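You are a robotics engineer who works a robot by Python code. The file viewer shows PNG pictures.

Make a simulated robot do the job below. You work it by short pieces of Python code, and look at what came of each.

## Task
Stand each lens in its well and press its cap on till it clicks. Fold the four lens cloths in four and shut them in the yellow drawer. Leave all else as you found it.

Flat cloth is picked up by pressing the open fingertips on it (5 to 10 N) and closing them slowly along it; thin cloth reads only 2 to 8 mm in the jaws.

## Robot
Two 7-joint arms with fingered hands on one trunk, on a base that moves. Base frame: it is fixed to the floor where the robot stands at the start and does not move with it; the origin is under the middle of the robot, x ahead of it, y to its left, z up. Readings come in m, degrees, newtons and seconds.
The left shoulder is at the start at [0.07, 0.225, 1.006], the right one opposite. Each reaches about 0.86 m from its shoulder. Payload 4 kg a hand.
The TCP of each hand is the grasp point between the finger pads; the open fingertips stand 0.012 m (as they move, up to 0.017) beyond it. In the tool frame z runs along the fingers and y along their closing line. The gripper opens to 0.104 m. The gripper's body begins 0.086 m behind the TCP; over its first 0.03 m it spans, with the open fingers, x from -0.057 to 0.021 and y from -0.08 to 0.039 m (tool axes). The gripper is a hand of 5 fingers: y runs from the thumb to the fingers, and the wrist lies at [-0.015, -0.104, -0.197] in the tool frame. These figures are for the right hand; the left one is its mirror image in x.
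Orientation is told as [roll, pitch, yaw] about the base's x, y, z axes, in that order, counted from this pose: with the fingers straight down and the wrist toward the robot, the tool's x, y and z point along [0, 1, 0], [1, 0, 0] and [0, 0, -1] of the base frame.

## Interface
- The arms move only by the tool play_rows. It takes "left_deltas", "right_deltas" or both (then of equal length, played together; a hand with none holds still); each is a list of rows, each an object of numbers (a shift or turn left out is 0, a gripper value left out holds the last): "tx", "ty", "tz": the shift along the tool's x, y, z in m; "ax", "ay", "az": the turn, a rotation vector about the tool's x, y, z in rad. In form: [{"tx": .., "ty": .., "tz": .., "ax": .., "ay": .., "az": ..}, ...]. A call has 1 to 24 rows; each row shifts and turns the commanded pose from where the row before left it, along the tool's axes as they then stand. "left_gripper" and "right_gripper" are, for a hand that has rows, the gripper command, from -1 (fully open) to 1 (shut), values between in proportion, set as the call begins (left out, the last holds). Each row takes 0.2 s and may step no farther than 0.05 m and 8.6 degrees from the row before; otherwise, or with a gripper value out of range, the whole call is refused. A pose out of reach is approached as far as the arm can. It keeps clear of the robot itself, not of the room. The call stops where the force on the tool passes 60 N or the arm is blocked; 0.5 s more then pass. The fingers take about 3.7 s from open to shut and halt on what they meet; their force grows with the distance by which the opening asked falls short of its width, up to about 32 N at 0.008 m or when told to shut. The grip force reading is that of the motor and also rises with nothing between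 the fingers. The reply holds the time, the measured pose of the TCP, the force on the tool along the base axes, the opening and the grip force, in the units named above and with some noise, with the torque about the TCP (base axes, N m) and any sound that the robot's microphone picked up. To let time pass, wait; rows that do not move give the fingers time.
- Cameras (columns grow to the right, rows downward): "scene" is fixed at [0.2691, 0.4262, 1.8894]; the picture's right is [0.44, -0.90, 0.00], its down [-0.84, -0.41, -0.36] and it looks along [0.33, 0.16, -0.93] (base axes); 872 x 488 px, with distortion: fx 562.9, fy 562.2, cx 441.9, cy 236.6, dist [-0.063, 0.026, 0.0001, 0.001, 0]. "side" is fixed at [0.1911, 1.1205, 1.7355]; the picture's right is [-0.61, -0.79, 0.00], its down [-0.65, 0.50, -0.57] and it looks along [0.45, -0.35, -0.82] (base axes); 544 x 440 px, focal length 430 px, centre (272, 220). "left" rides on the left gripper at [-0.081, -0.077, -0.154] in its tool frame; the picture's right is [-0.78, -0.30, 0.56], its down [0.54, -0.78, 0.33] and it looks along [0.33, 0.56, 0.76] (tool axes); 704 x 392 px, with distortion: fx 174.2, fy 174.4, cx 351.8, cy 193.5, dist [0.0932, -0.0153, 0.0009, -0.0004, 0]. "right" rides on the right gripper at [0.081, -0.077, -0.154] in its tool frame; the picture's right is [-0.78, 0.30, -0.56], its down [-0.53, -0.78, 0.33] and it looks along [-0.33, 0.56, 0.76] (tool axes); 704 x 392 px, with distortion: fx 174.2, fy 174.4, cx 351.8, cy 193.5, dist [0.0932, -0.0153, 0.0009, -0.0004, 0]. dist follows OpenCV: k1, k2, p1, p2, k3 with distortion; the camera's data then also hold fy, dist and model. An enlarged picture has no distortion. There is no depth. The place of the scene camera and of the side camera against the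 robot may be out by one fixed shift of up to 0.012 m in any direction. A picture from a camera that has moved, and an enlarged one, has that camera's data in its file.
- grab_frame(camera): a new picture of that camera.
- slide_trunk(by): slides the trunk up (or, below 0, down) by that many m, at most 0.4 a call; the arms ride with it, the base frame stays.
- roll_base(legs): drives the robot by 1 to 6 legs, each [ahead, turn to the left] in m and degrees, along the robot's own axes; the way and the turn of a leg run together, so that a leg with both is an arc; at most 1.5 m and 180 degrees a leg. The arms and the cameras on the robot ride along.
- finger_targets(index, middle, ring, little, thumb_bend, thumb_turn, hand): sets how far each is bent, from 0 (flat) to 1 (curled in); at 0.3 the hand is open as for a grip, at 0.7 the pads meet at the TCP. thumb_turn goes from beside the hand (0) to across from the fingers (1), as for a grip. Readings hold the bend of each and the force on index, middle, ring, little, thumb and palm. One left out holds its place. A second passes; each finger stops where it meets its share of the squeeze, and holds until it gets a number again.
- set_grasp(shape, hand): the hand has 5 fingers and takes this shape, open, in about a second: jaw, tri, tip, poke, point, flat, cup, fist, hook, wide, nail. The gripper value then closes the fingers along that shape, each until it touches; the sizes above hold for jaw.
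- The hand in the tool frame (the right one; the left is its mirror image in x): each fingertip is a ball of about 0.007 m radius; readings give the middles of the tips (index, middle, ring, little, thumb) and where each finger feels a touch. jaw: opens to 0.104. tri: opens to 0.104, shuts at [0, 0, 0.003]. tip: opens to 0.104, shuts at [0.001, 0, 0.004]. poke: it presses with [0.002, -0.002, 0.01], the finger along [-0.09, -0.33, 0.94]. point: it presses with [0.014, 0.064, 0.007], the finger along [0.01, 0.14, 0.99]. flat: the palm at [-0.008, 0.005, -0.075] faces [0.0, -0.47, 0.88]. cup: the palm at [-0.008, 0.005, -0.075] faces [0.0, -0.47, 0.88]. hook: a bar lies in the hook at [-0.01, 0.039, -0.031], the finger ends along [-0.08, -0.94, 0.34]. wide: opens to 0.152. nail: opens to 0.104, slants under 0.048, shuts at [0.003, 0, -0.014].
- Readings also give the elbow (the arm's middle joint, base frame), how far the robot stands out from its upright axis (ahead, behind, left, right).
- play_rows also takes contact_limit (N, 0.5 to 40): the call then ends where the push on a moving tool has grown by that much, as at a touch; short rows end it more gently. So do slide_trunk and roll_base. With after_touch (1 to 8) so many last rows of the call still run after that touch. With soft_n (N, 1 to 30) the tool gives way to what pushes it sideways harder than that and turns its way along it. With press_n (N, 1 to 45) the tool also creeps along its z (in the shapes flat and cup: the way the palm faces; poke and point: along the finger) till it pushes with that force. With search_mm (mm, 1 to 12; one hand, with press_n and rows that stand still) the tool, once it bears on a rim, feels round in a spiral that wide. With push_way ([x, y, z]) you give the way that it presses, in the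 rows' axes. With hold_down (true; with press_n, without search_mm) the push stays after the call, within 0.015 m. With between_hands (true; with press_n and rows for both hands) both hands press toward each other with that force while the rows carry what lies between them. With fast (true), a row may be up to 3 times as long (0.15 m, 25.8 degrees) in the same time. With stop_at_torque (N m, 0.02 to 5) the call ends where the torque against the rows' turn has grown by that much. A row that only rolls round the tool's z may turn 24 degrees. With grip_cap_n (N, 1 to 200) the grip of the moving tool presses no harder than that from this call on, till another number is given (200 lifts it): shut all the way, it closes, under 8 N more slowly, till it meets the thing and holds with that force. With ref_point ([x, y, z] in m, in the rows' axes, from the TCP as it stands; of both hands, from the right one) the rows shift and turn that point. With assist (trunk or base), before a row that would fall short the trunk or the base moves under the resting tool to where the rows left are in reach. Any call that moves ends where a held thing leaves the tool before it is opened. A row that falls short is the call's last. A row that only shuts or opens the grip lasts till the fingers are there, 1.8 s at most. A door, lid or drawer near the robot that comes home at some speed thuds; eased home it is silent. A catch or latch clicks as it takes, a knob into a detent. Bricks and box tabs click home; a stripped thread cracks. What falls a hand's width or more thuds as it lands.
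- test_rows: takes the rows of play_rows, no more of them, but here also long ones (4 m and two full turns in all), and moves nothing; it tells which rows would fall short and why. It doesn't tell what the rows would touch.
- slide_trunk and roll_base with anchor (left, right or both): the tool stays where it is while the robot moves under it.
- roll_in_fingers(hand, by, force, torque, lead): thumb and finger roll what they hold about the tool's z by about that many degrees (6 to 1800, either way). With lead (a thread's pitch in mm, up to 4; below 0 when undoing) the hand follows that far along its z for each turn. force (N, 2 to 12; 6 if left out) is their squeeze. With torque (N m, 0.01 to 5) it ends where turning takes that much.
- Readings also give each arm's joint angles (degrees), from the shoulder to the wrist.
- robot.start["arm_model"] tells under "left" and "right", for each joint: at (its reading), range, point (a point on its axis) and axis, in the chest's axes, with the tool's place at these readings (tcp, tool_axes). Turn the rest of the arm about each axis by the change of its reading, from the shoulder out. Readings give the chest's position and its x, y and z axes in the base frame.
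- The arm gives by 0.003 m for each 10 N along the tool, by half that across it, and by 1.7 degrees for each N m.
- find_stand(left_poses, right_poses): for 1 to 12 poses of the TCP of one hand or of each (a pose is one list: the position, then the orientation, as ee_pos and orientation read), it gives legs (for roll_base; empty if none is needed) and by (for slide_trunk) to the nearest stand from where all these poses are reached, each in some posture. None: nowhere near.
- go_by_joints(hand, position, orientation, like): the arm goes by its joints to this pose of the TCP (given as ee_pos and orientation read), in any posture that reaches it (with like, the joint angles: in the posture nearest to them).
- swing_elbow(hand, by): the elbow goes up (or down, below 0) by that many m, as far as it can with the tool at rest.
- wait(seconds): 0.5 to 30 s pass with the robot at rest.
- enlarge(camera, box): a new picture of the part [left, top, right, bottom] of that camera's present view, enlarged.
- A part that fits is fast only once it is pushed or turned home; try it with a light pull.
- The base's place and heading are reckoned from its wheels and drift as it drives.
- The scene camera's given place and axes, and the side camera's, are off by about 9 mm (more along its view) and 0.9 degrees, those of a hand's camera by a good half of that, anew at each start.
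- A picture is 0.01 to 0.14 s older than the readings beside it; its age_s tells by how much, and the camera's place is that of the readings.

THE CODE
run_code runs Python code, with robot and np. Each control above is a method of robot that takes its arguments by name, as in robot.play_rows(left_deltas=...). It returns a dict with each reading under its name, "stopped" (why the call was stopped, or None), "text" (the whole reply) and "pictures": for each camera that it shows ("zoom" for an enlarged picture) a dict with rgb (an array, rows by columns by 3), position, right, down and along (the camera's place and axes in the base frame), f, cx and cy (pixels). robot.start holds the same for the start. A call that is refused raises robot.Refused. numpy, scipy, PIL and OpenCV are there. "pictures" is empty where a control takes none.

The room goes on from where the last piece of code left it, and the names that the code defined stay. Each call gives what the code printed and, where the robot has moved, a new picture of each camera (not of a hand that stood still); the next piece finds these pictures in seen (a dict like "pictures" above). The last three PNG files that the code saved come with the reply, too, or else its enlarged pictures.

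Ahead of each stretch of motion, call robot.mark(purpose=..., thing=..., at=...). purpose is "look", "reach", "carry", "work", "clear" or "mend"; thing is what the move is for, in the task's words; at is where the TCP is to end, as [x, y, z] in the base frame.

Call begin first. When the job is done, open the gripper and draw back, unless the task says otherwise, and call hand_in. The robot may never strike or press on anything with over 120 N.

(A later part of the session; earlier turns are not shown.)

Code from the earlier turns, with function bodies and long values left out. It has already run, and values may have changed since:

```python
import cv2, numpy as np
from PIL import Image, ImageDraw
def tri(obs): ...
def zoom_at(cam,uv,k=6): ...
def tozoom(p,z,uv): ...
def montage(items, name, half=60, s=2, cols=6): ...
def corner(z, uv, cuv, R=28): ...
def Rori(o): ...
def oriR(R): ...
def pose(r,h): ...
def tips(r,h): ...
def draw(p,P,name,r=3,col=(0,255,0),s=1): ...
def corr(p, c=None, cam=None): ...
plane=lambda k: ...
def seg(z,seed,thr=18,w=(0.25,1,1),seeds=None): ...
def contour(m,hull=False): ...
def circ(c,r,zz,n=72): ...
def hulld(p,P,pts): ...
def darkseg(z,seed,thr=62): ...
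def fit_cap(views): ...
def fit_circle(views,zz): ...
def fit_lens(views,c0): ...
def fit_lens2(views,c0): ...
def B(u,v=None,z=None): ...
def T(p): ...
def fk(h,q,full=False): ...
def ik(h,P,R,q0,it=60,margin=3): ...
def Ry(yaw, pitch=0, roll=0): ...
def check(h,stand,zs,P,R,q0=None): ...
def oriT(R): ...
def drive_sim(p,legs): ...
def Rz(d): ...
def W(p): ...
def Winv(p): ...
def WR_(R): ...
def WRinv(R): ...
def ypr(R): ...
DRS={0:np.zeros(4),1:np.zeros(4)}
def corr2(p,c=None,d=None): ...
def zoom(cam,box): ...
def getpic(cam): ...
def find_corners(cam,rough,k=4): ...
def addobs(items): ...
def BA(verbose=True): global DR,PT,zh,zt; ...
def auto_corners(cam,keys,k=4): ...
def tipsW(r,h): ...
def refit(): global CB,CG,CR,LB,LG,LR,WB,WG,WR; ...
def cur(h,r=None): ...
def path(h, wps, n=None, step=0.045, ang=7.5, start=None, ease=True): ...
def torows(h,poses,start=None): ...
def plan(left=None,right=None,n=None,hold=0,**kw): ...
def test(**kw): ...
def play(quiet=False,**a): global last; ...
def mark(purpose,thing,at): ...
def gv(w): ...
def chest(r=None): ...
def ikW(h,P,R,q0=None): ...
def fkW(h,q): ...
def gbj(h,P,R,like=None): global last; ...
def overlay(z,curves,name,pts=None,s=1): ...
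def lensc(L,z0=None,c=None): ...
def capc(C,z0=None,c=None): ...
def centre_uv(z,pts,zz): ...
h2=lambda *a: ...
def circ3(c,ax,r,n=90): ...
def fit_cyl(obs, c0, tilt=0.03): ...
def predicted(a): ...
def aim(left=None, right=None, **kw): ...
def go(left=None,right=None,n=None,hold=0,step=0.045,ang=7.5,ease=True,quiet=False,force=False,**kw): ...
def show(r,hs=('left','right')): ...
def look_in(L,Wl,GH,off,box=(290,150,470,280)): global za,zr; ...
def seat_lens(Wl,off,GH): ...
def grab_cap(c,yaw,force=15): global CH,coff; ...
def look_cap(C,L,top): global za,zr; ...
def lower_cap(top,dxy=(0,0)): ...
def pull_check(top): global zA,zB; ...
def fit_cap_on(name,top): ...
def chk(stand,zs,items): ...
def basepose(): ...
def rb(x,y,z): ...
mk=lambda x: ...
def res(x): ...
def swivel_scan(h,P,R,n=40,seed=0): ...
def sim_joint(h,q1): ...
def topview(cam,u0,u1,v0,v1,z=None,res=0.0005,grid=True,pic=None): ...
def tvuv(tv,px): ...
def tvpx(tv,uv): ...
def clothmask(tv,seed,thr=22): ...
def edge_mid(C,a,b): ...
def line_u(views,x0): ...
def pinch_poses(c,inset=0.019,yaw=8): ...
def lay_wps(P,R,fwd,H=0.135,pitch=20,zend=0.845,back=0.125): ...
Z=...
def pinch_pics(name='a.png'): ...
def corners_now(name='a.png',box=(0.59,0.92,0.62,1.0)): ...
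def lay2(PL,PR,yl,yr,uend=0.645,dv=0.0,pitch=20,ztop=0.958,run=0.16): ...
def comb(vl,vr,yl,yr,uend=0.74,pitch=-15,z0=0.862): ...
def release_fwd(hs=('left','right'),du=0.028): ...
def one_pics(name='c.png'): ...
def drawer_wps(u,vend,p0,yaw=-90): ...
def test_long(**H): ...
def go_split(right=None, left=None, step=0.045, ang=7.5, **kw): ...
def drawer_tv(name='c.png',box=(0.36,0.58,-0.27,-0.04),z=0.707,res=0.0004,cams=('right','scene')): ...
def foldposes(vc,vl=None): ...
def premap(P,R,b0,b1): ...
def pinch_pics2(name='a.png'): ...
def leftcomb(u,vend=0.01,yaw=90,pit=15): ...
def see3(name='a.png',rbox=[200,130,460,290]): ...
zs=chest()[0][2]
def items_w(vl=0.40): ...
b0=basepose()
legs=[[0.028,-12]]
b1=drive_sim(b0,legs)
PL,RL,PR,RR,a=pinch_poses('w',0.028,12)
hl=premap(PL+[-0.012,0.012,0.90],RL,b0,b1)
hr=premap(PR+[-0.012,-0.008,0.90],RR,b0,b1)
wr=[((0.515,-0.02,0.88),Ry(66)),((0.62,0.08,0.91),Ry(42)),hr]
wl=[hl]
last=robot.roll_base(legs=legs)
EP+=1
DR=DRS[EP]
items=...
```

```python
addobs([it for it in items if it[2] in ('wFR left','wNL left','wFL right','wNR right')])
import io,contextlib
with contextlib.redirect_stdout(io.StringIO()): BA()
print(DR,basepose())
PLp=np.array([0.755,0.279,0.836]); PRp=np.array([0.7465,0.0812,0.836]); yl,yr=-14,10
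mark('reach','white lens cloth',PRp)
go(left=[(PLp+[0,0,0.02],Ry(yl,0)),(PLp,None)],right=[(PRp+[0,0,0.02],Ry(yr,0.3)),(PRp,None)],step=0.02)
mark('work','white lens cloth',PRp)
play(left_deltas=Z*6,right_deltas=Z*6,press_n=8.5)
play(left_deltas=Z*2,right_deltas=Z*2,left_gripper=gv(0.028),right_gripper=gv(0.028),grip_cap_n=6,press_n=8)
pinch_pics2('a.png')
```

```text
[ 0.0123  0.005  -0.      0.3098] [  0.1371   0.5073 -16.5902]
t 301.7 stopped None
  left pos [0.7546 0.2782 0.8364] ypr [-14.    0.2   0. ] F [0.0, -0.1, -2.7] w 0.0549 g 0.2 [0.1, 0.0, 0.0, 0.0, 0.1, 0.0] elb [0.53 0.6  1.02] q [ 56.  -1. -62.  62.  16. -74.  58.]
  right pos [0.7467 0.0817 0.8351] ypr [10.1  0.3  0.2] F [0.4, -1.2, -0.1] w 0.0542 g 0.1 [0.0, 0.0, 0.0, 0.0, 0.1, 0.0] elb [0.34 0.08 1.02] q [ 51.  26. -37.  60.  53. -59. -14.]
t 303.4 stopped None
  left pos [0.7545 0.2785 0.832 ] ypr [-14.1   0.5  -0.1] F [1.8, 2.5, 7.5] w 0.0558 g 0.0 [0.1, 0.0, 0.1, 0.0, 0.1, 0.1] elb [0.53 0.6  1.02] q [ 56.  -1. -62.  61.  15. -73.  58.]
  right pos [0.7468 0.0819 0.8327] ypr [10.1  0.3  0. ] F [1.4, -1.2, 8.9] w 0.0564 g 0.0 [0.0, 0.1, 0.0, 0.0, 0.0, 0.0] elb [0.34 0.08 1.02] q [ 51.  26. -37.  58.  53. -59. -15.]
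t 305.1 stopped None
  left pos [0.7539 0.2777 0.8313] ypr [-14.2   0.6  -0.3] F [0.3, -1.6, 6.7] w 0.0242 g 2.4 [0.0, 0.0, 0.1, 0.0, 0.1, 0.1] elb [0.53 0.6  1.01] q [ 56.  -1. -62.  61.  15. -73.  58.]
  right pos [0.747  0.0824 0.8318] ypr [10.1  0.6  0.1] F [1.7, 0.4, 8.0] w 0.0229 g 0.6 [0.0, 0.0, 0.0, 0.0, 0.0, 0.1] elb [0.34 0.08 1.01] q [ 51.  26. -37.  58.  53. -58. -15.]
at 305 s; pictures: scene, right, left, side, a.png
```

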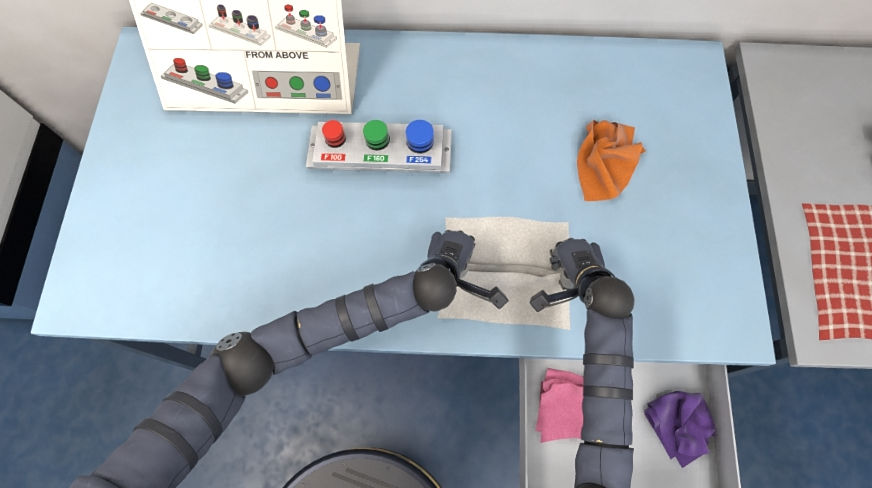

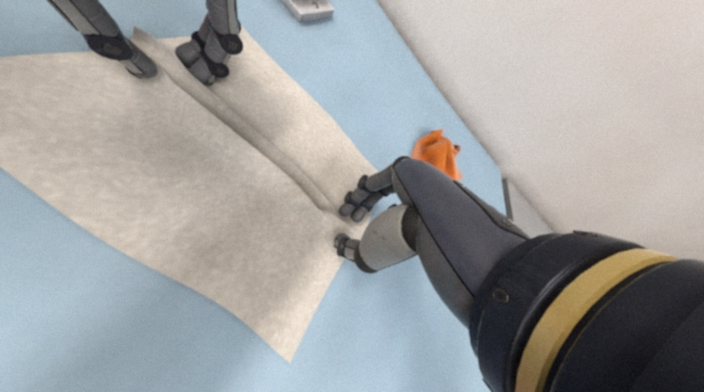

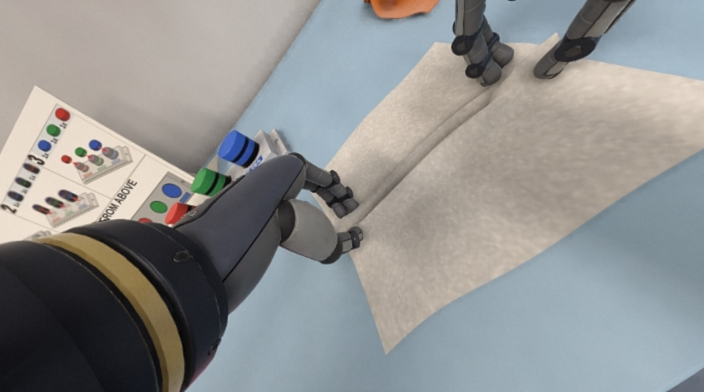

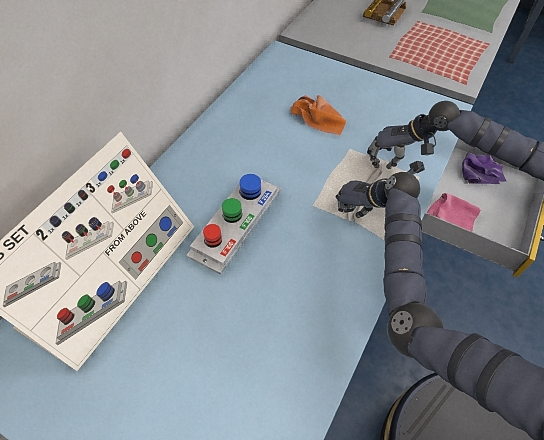

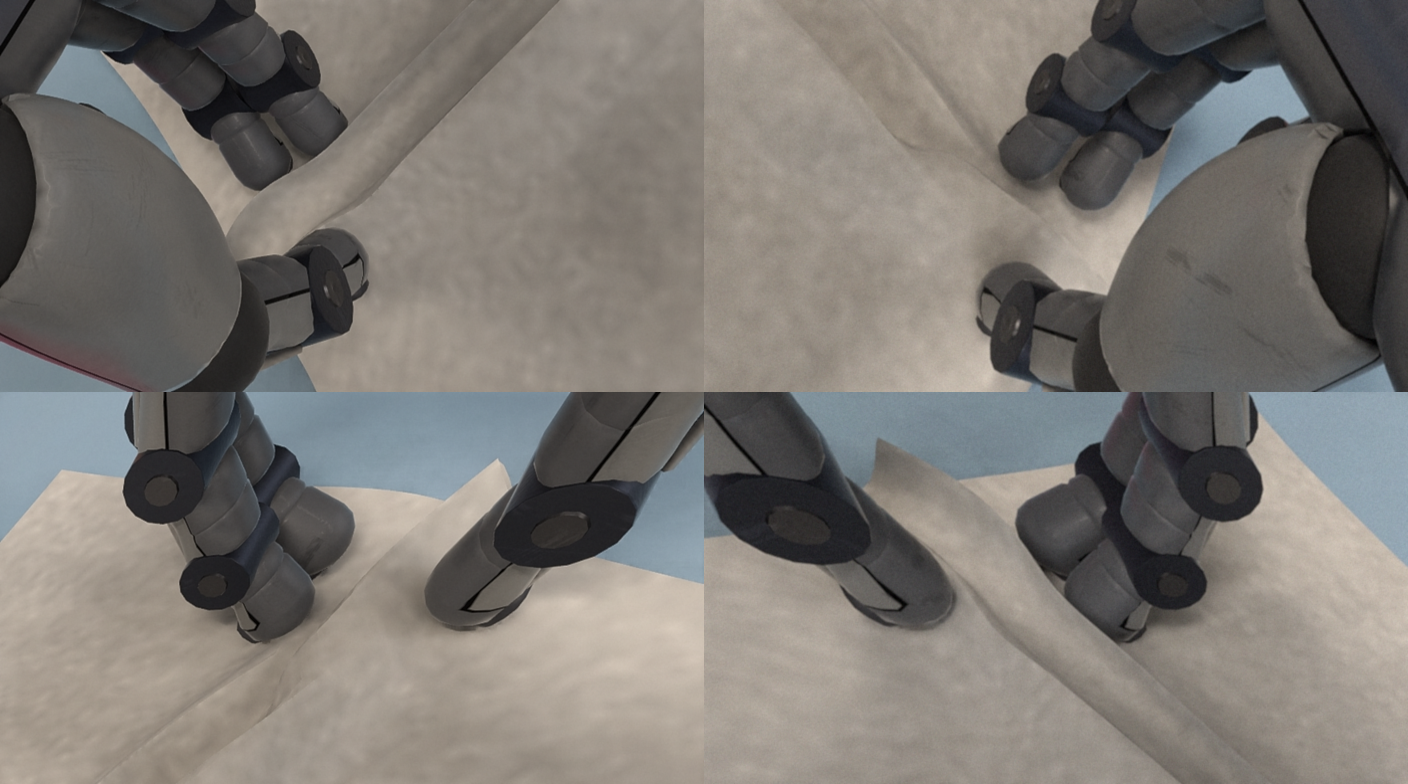

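```python
M=Image.new('RGB',(1408,784))
M.paste(Image.fromarray(zoom('right',[290,180,390,255])['rgb']).resize((704,528)),(0,0))
M.paste(Image.fromarray(zoom('left',[460,20,580,110])['rgb']).resize((704,528)),(704,0))
M.paste(Image.fromarray(zoom('side',[345,135,436,208])['rgb']).resize((316,256)),(0,528))
M.paste(Image.fromarray(zoom('scene',[490,235,635,316])['rgb']).resize((458,256)),(704,528))
M=M.point(lambda x:min(255,max(0,int((x-60)*1.8))))
M.save('a.png'); corners_now('b.png',(0.59,0.92,0.01,0.36))
```

```text
at 305 s; pictures: a.png, b.png
```

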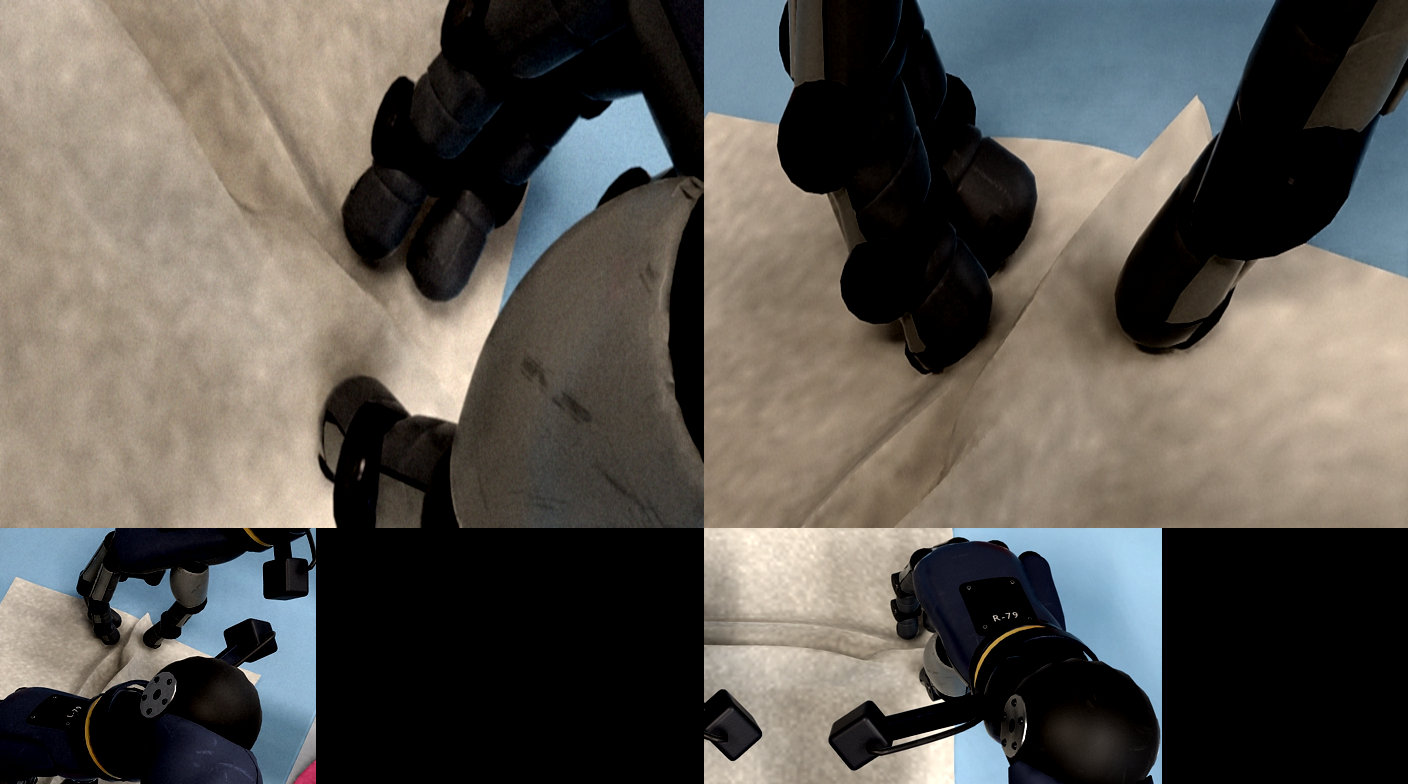

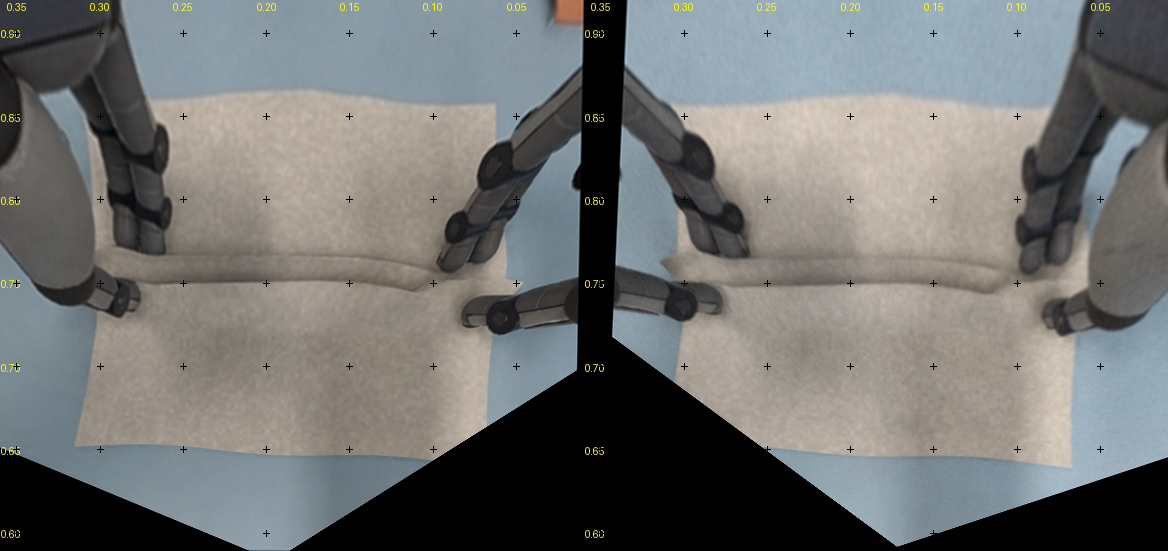

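```python
play(left_deltas=Z*4,right_deltas=Z*4,left_gripper=1,right_gripper=1,grip_cap_n=13,press_n=8)
pl,_=cur('left'); pr,_=cur('right')
pinch_pics2('b.png')
go(left=[(pl+[0,0,0.022],None)],right=[(pr+[0,0,0.022],None)],step=0.008,hold=1)
pinch_pics2('a.png')
```

```text
t 306.8 stopped None
  left pos [0.7551 0.2776 0.8309] ypr [-14.2   0.6  -0.4] F [2.0, -0.6, 9.9] w 0.009 g 13.0 [0.4, 0.1, 0.0, 0.0, 0.1, 0.0] elb [0.53 0.6  1.01] q [ 56.  -1. -61.  61.  15. -73.  58.]
  right pos [0.7471 0.083  0.8316] ypr [10.1  1.   0.1] F [0.9, 1.6, 7.7] w 0.0065 g 12.7 [0.1, 0.0, 0.0, 0.0, 0.0, 0.1] elb [0.34 0.08 1.01] q [ 50.  26. -37.  59.  53. -58. -15.]
t 308.4 stopped None
  left pos [0.7552 0.2779 0.8534] ypr [-14.1  -0.    0. ] F [-1.4, 0.0, -3.5] w 0.004 g 13.0 [0.1, 0.0, 0.0, 0.0, 0.1, 0.0] elb [0.53 0.6  1.02] q [ 57.  -1. -60.  63.  16. -76.  56.]
  right pos [0.7462 0.0833 0.8543] ypr [10.1  0.3  0.1] F [1.7, 0.1, -0.5] w 0.0012 g 13.1 [0.0, 0.0, 0.0, 0.0, 0.1, 0.0] elb [0.34 0.07 1.02] q [ 52.  27. -37.  62.  53. -62. -13.]
at 309 s; pictures: scene, right, left, side, b.png, a.png
```

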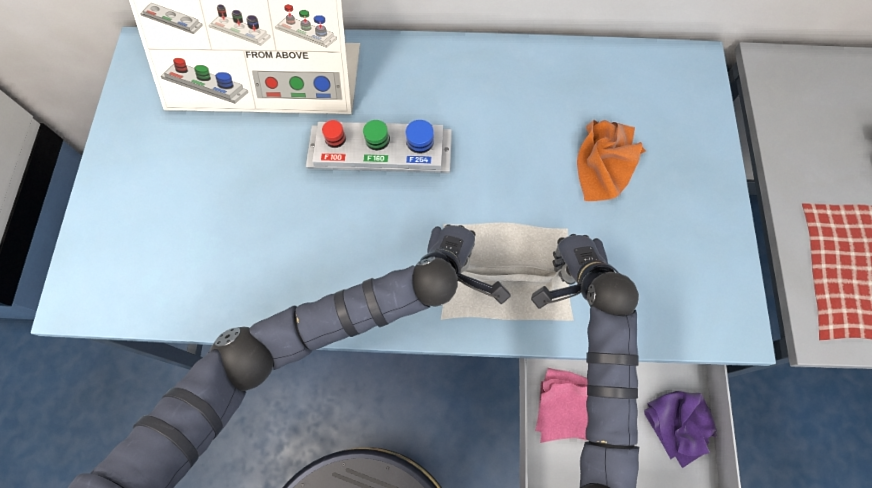

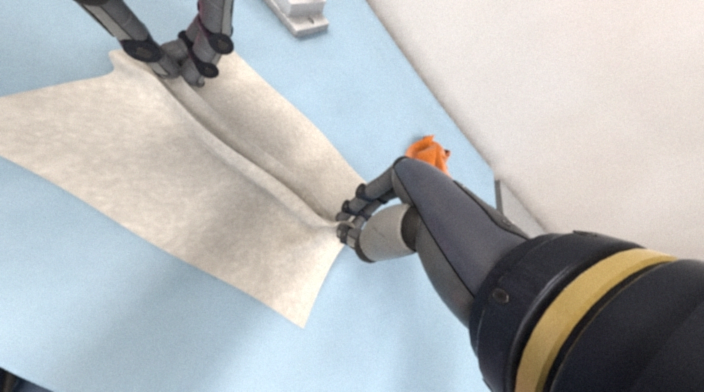

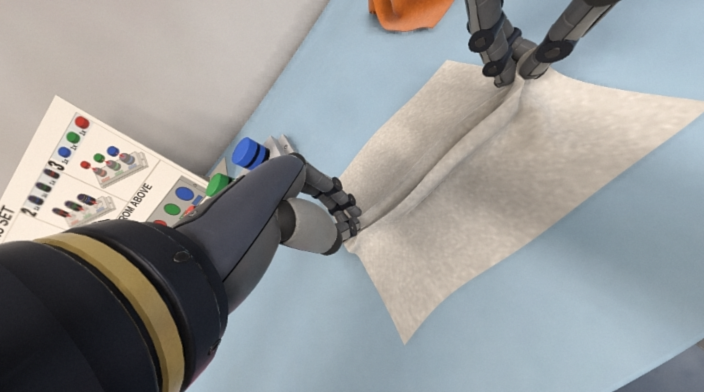

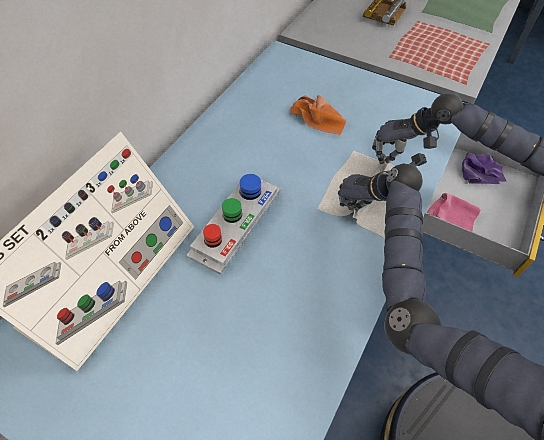

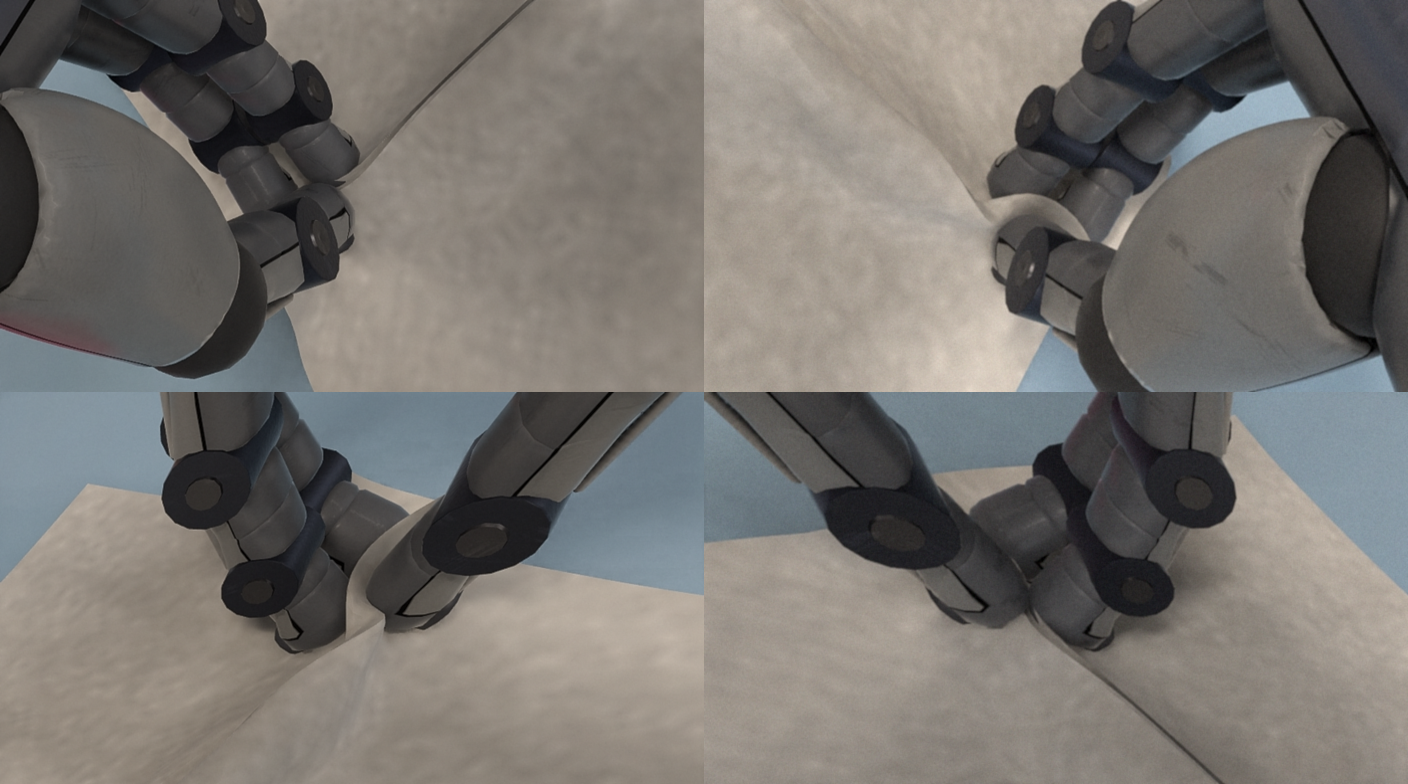

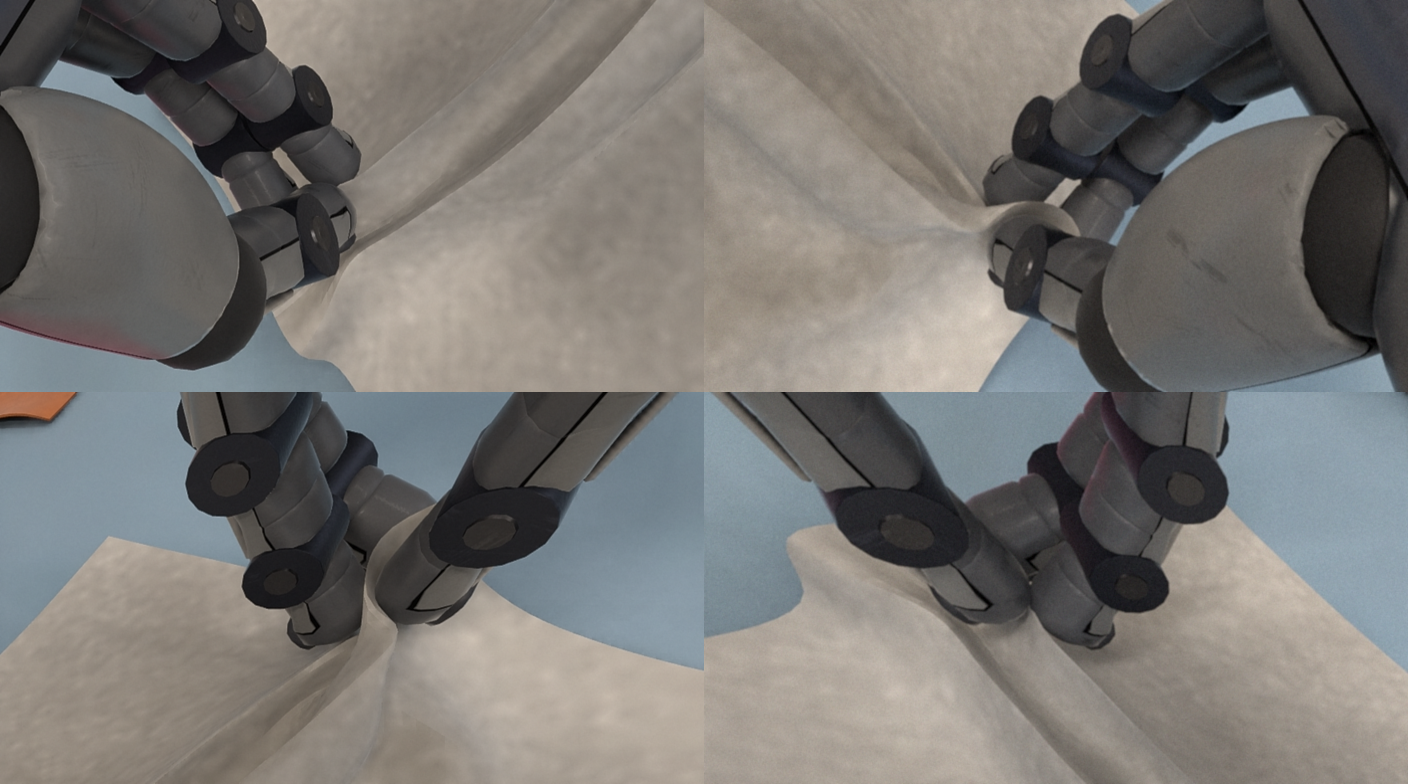

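```python
vl=0.36; yl,yr=-12,12
wl=[((0.752,0.283,0.92),Ry(-14)),((0.71,0.35,0.960),Ry(-13)),((0.61,vl+0.085,0.957),Ry(yl)),((0.545,vl+0.100,0.935),Ry(yl))]
wr=[((0.745,0.085,0.92),Ry(10)),((0.707,0.15,0.960),Ry(11)),((0.61,vl-0.115,0.957),Ry(yr)),((0.545,vl-0.100,0.935),Ry(yr))]
test(left=wl,right=wr,step=0.025)
mark('work','white lens cloth',wr[-1][0])
go(left=wl,right=wr,step=0.025,hold=2)
pinch_pics2()
```

```text
{'left_deltas': 16, 'right_deltas': 16} every row is in reach
left fingertips at the last pose, as now bent (base frame): [[0.326, 0.621, 0.93], [0.32, 0.637, 0.932], [0.309, 0.651, 0.999], [0.306, 0.663, 1.004], [0.312, 0.624, 0.933]]
right fingertips at the last pose, as now bent (base frame): [[0.393, 0.452, 0.93], [0.402, 0.436, 0.931], [0.405, 0.42, 1.0], [0.41, 0.409, 1.004], [0.386, 0.44, 0.932]]
t 312.2 stopped None
  left pos [0.5454 0.4606 0.9353] ypr [-11.9   0.1  -0.1] F [0.5, -1.8, -2.2] w 0.004 g 13.0 [0.0, 0.1, 0.0, 0.1, 0.1, 0.0] elb [0.54 0.77 1.01] q [  52.   28.  -68.  136.   26. -115.   84.]
  right pos [0.5455 0.2605 0.9352] ypr [11.6 -0.  -0.3] F [1.0, 0.8, 0.2] w 0.0012 g 13.4 [0.0, 0.0, 0.0, 0.0, 0.0, 0.0] elb [0.25 0.04 0.98] q [ 35.  38. -39. 129.  41. -89.  30.]
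at 314 s; pictures: scene, right, left, side, a.png
```

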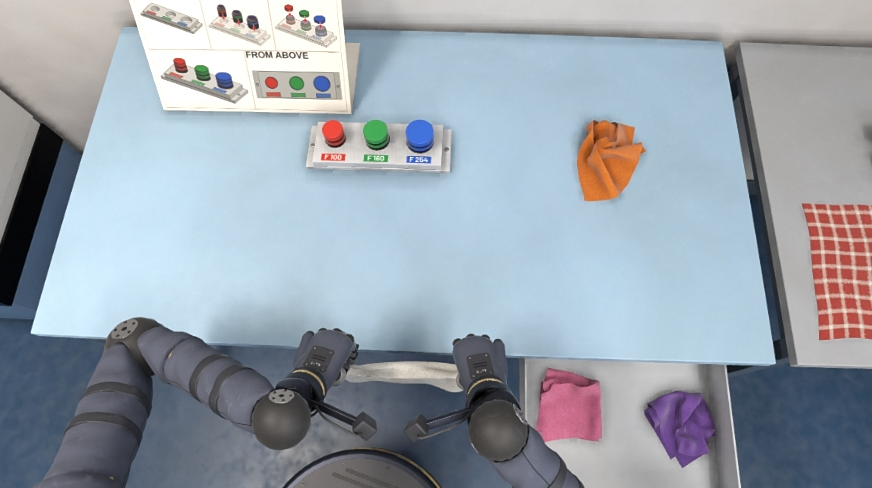

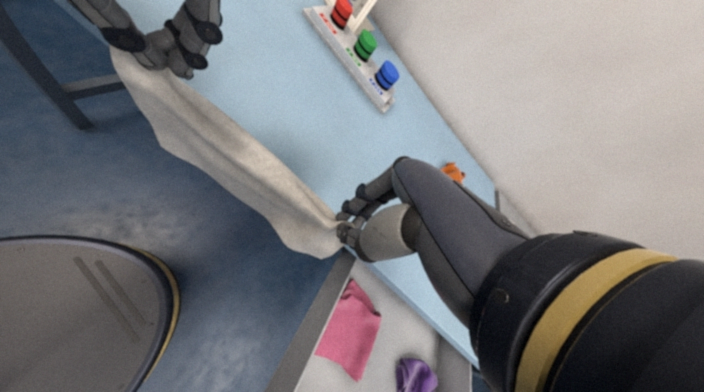

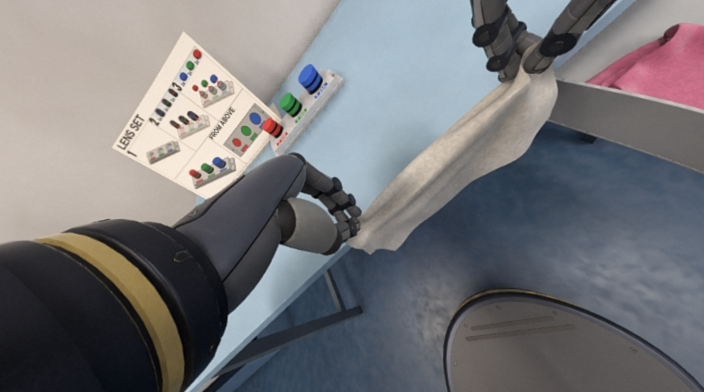

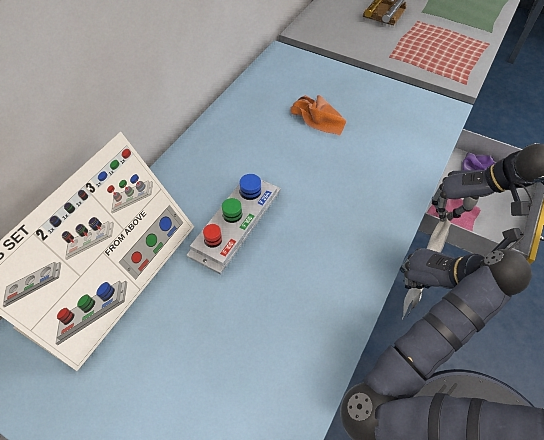

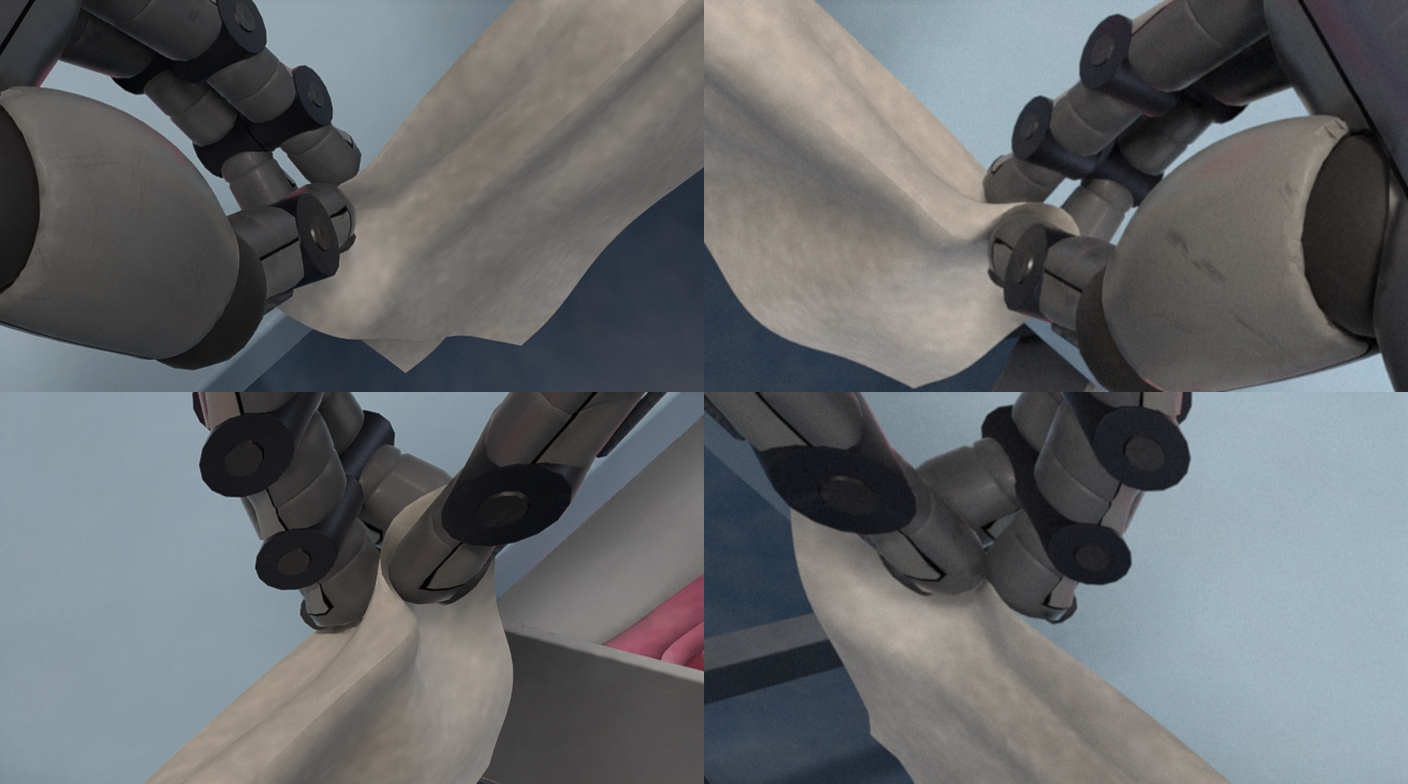

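```python
cl,cr=comb(vl+0.1015,vl-0.1015,yl,yr,uend=0.74)
cl=[((0.548,vl+0.1015,0.89),Ry(yl,-3))]+cl; cr=[((0.548,vl-0.1015,0.89),Ry(yr,-3))]+cr
mark('work','white lens cloth',cr[-1][0])
go(left=cl,right=cr,step=0.022)
corners_now('a.png',(0.57,0.80,0.19,0.54)); pinch_pics2('b.png')
```

```text
t 316.9 stopped None
  left pos [0.7403 0.4614 0.8438] ypr [-12.1 -15.1   0. ] F [0.0, -2.6, -3.7] w 0.0003 g 12.6 [0.0, 0.1, 0.0, 0.0, 0.1, 0.0] elb [0.55 0.76 1.03] q [ 56.  27. -62.  86.  42. -84.  54.]
  right pos [0.7399 0.2597 0.8431] ypr [ 12.2 -15.1   0. ] F [0.9, -0.2, 1.3] w 0.0009 g 13.3 [0.1, 0.0, 0.0, 0.0, 0.0, 0.1] elb [0.4  0.15 1.02] q [ 56.  10. -48.  62.  42. -78.   6.]
at 317 s; pictures: scene, right, left, side, a.png, b.png
```

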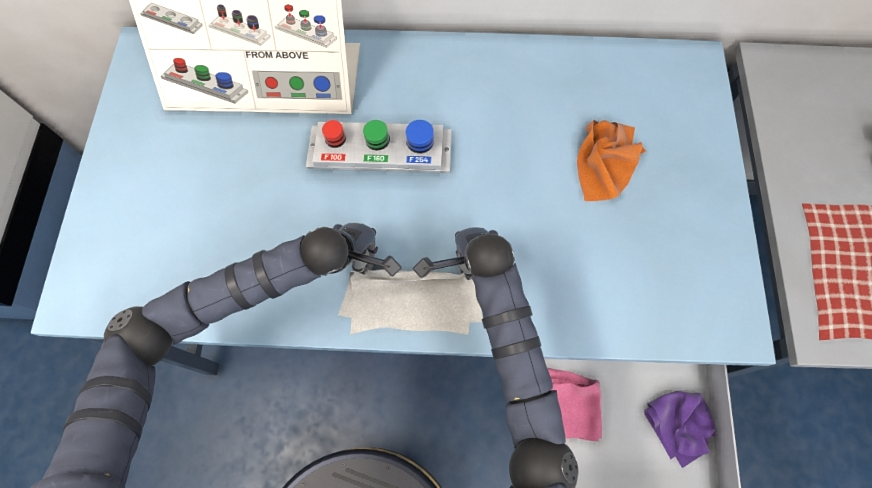

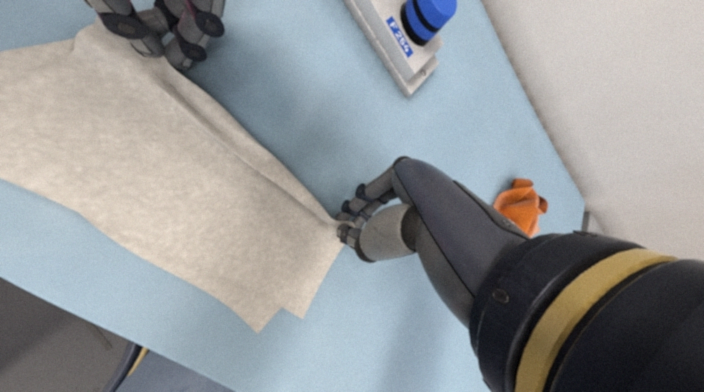

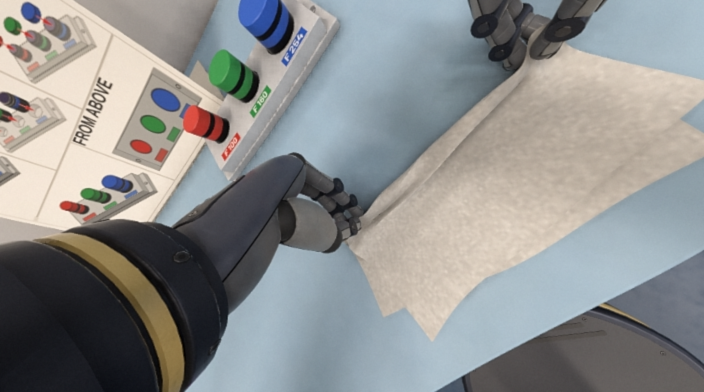

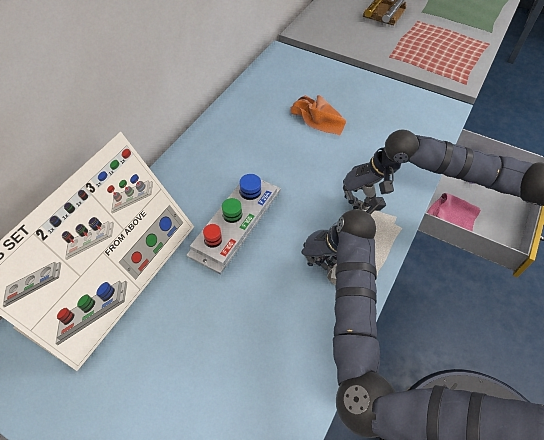

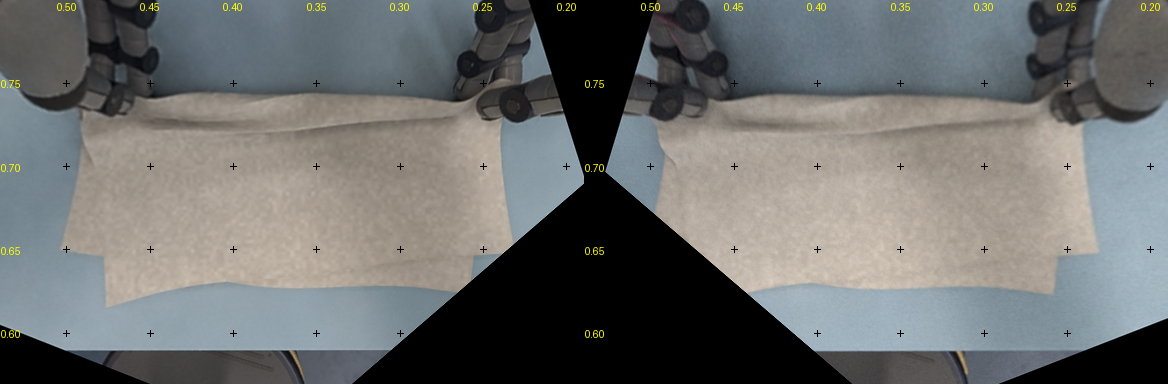

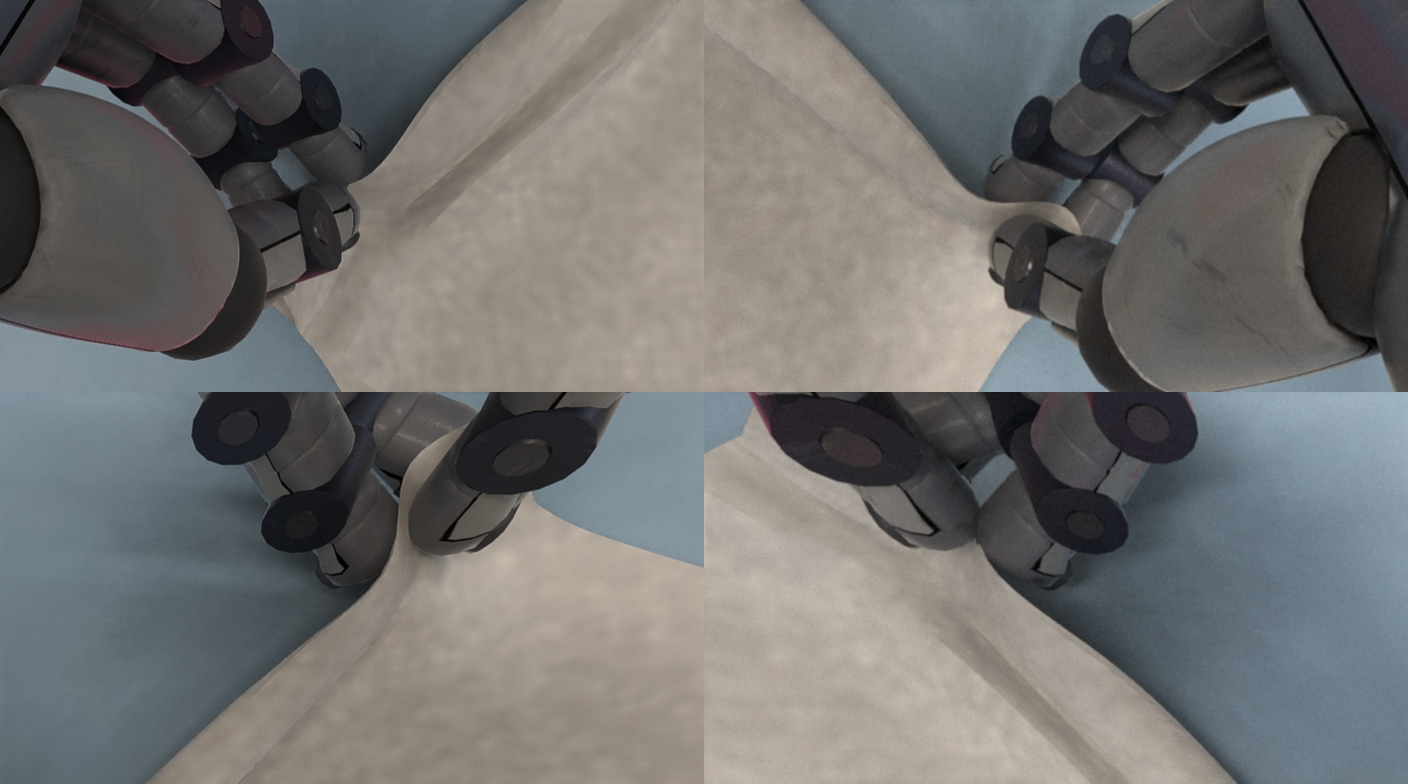

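```python
mark('clear','white lens cloth',cur('right')[0]+[0.04,0,0.02])
release_fwd()
show(last)
def cn(name,box,res=0.0005,cams=('left','right'),gain=True,z=None):
    T_=[topview(c,*box,res=res,z=z) for c in cams]
    M=Image.new('RGB',(T_[0]['im'].width*len(T_),T_[0]['im'].height))
    for i,t in enumerate(T_): M.paste(t['im'],(i*t['im'].width,0))
    M.save(name); return T_
cn('a.png',(0.58,0.79,0.20,0.53)); 
t=topview('scene',0.58,0.79,0.20,0.53,res=0.0003); g=t['im'].convert('L').point(lambda x:min(255,max(0,int((x-150)*3)))); g.save('b.png')
```

```text
t 319.8 stopped None
  left pos [0.7808 0.4609 0.8634] ypr [-12.1 -15.1   0. ] F [-0.5, -2.2, -1.6] w 0.0223 g 0.0 [0.0, 0.1, 0.0, 0.0, 0.0, 0.1] elb [0.57 0.74 1.05] q [ 60.  25. -61.  77.  44. -83.  48.]
  right pos [0.7799 0.2597 0.863 ] ypr [ 12.1 -15.   -0.1] F [1.2, -0.3, 0.3] w 0.0236 g 0.0 [0.1, 0.0, 0.0, 0.0, 0.1, 0.1] elb [0.43 0.18 1.06] q [ 64.   4. -47.  46.  43. -75.   0.]
at 320 s; pictures: scene, right, left, side, a.png, b.png
```

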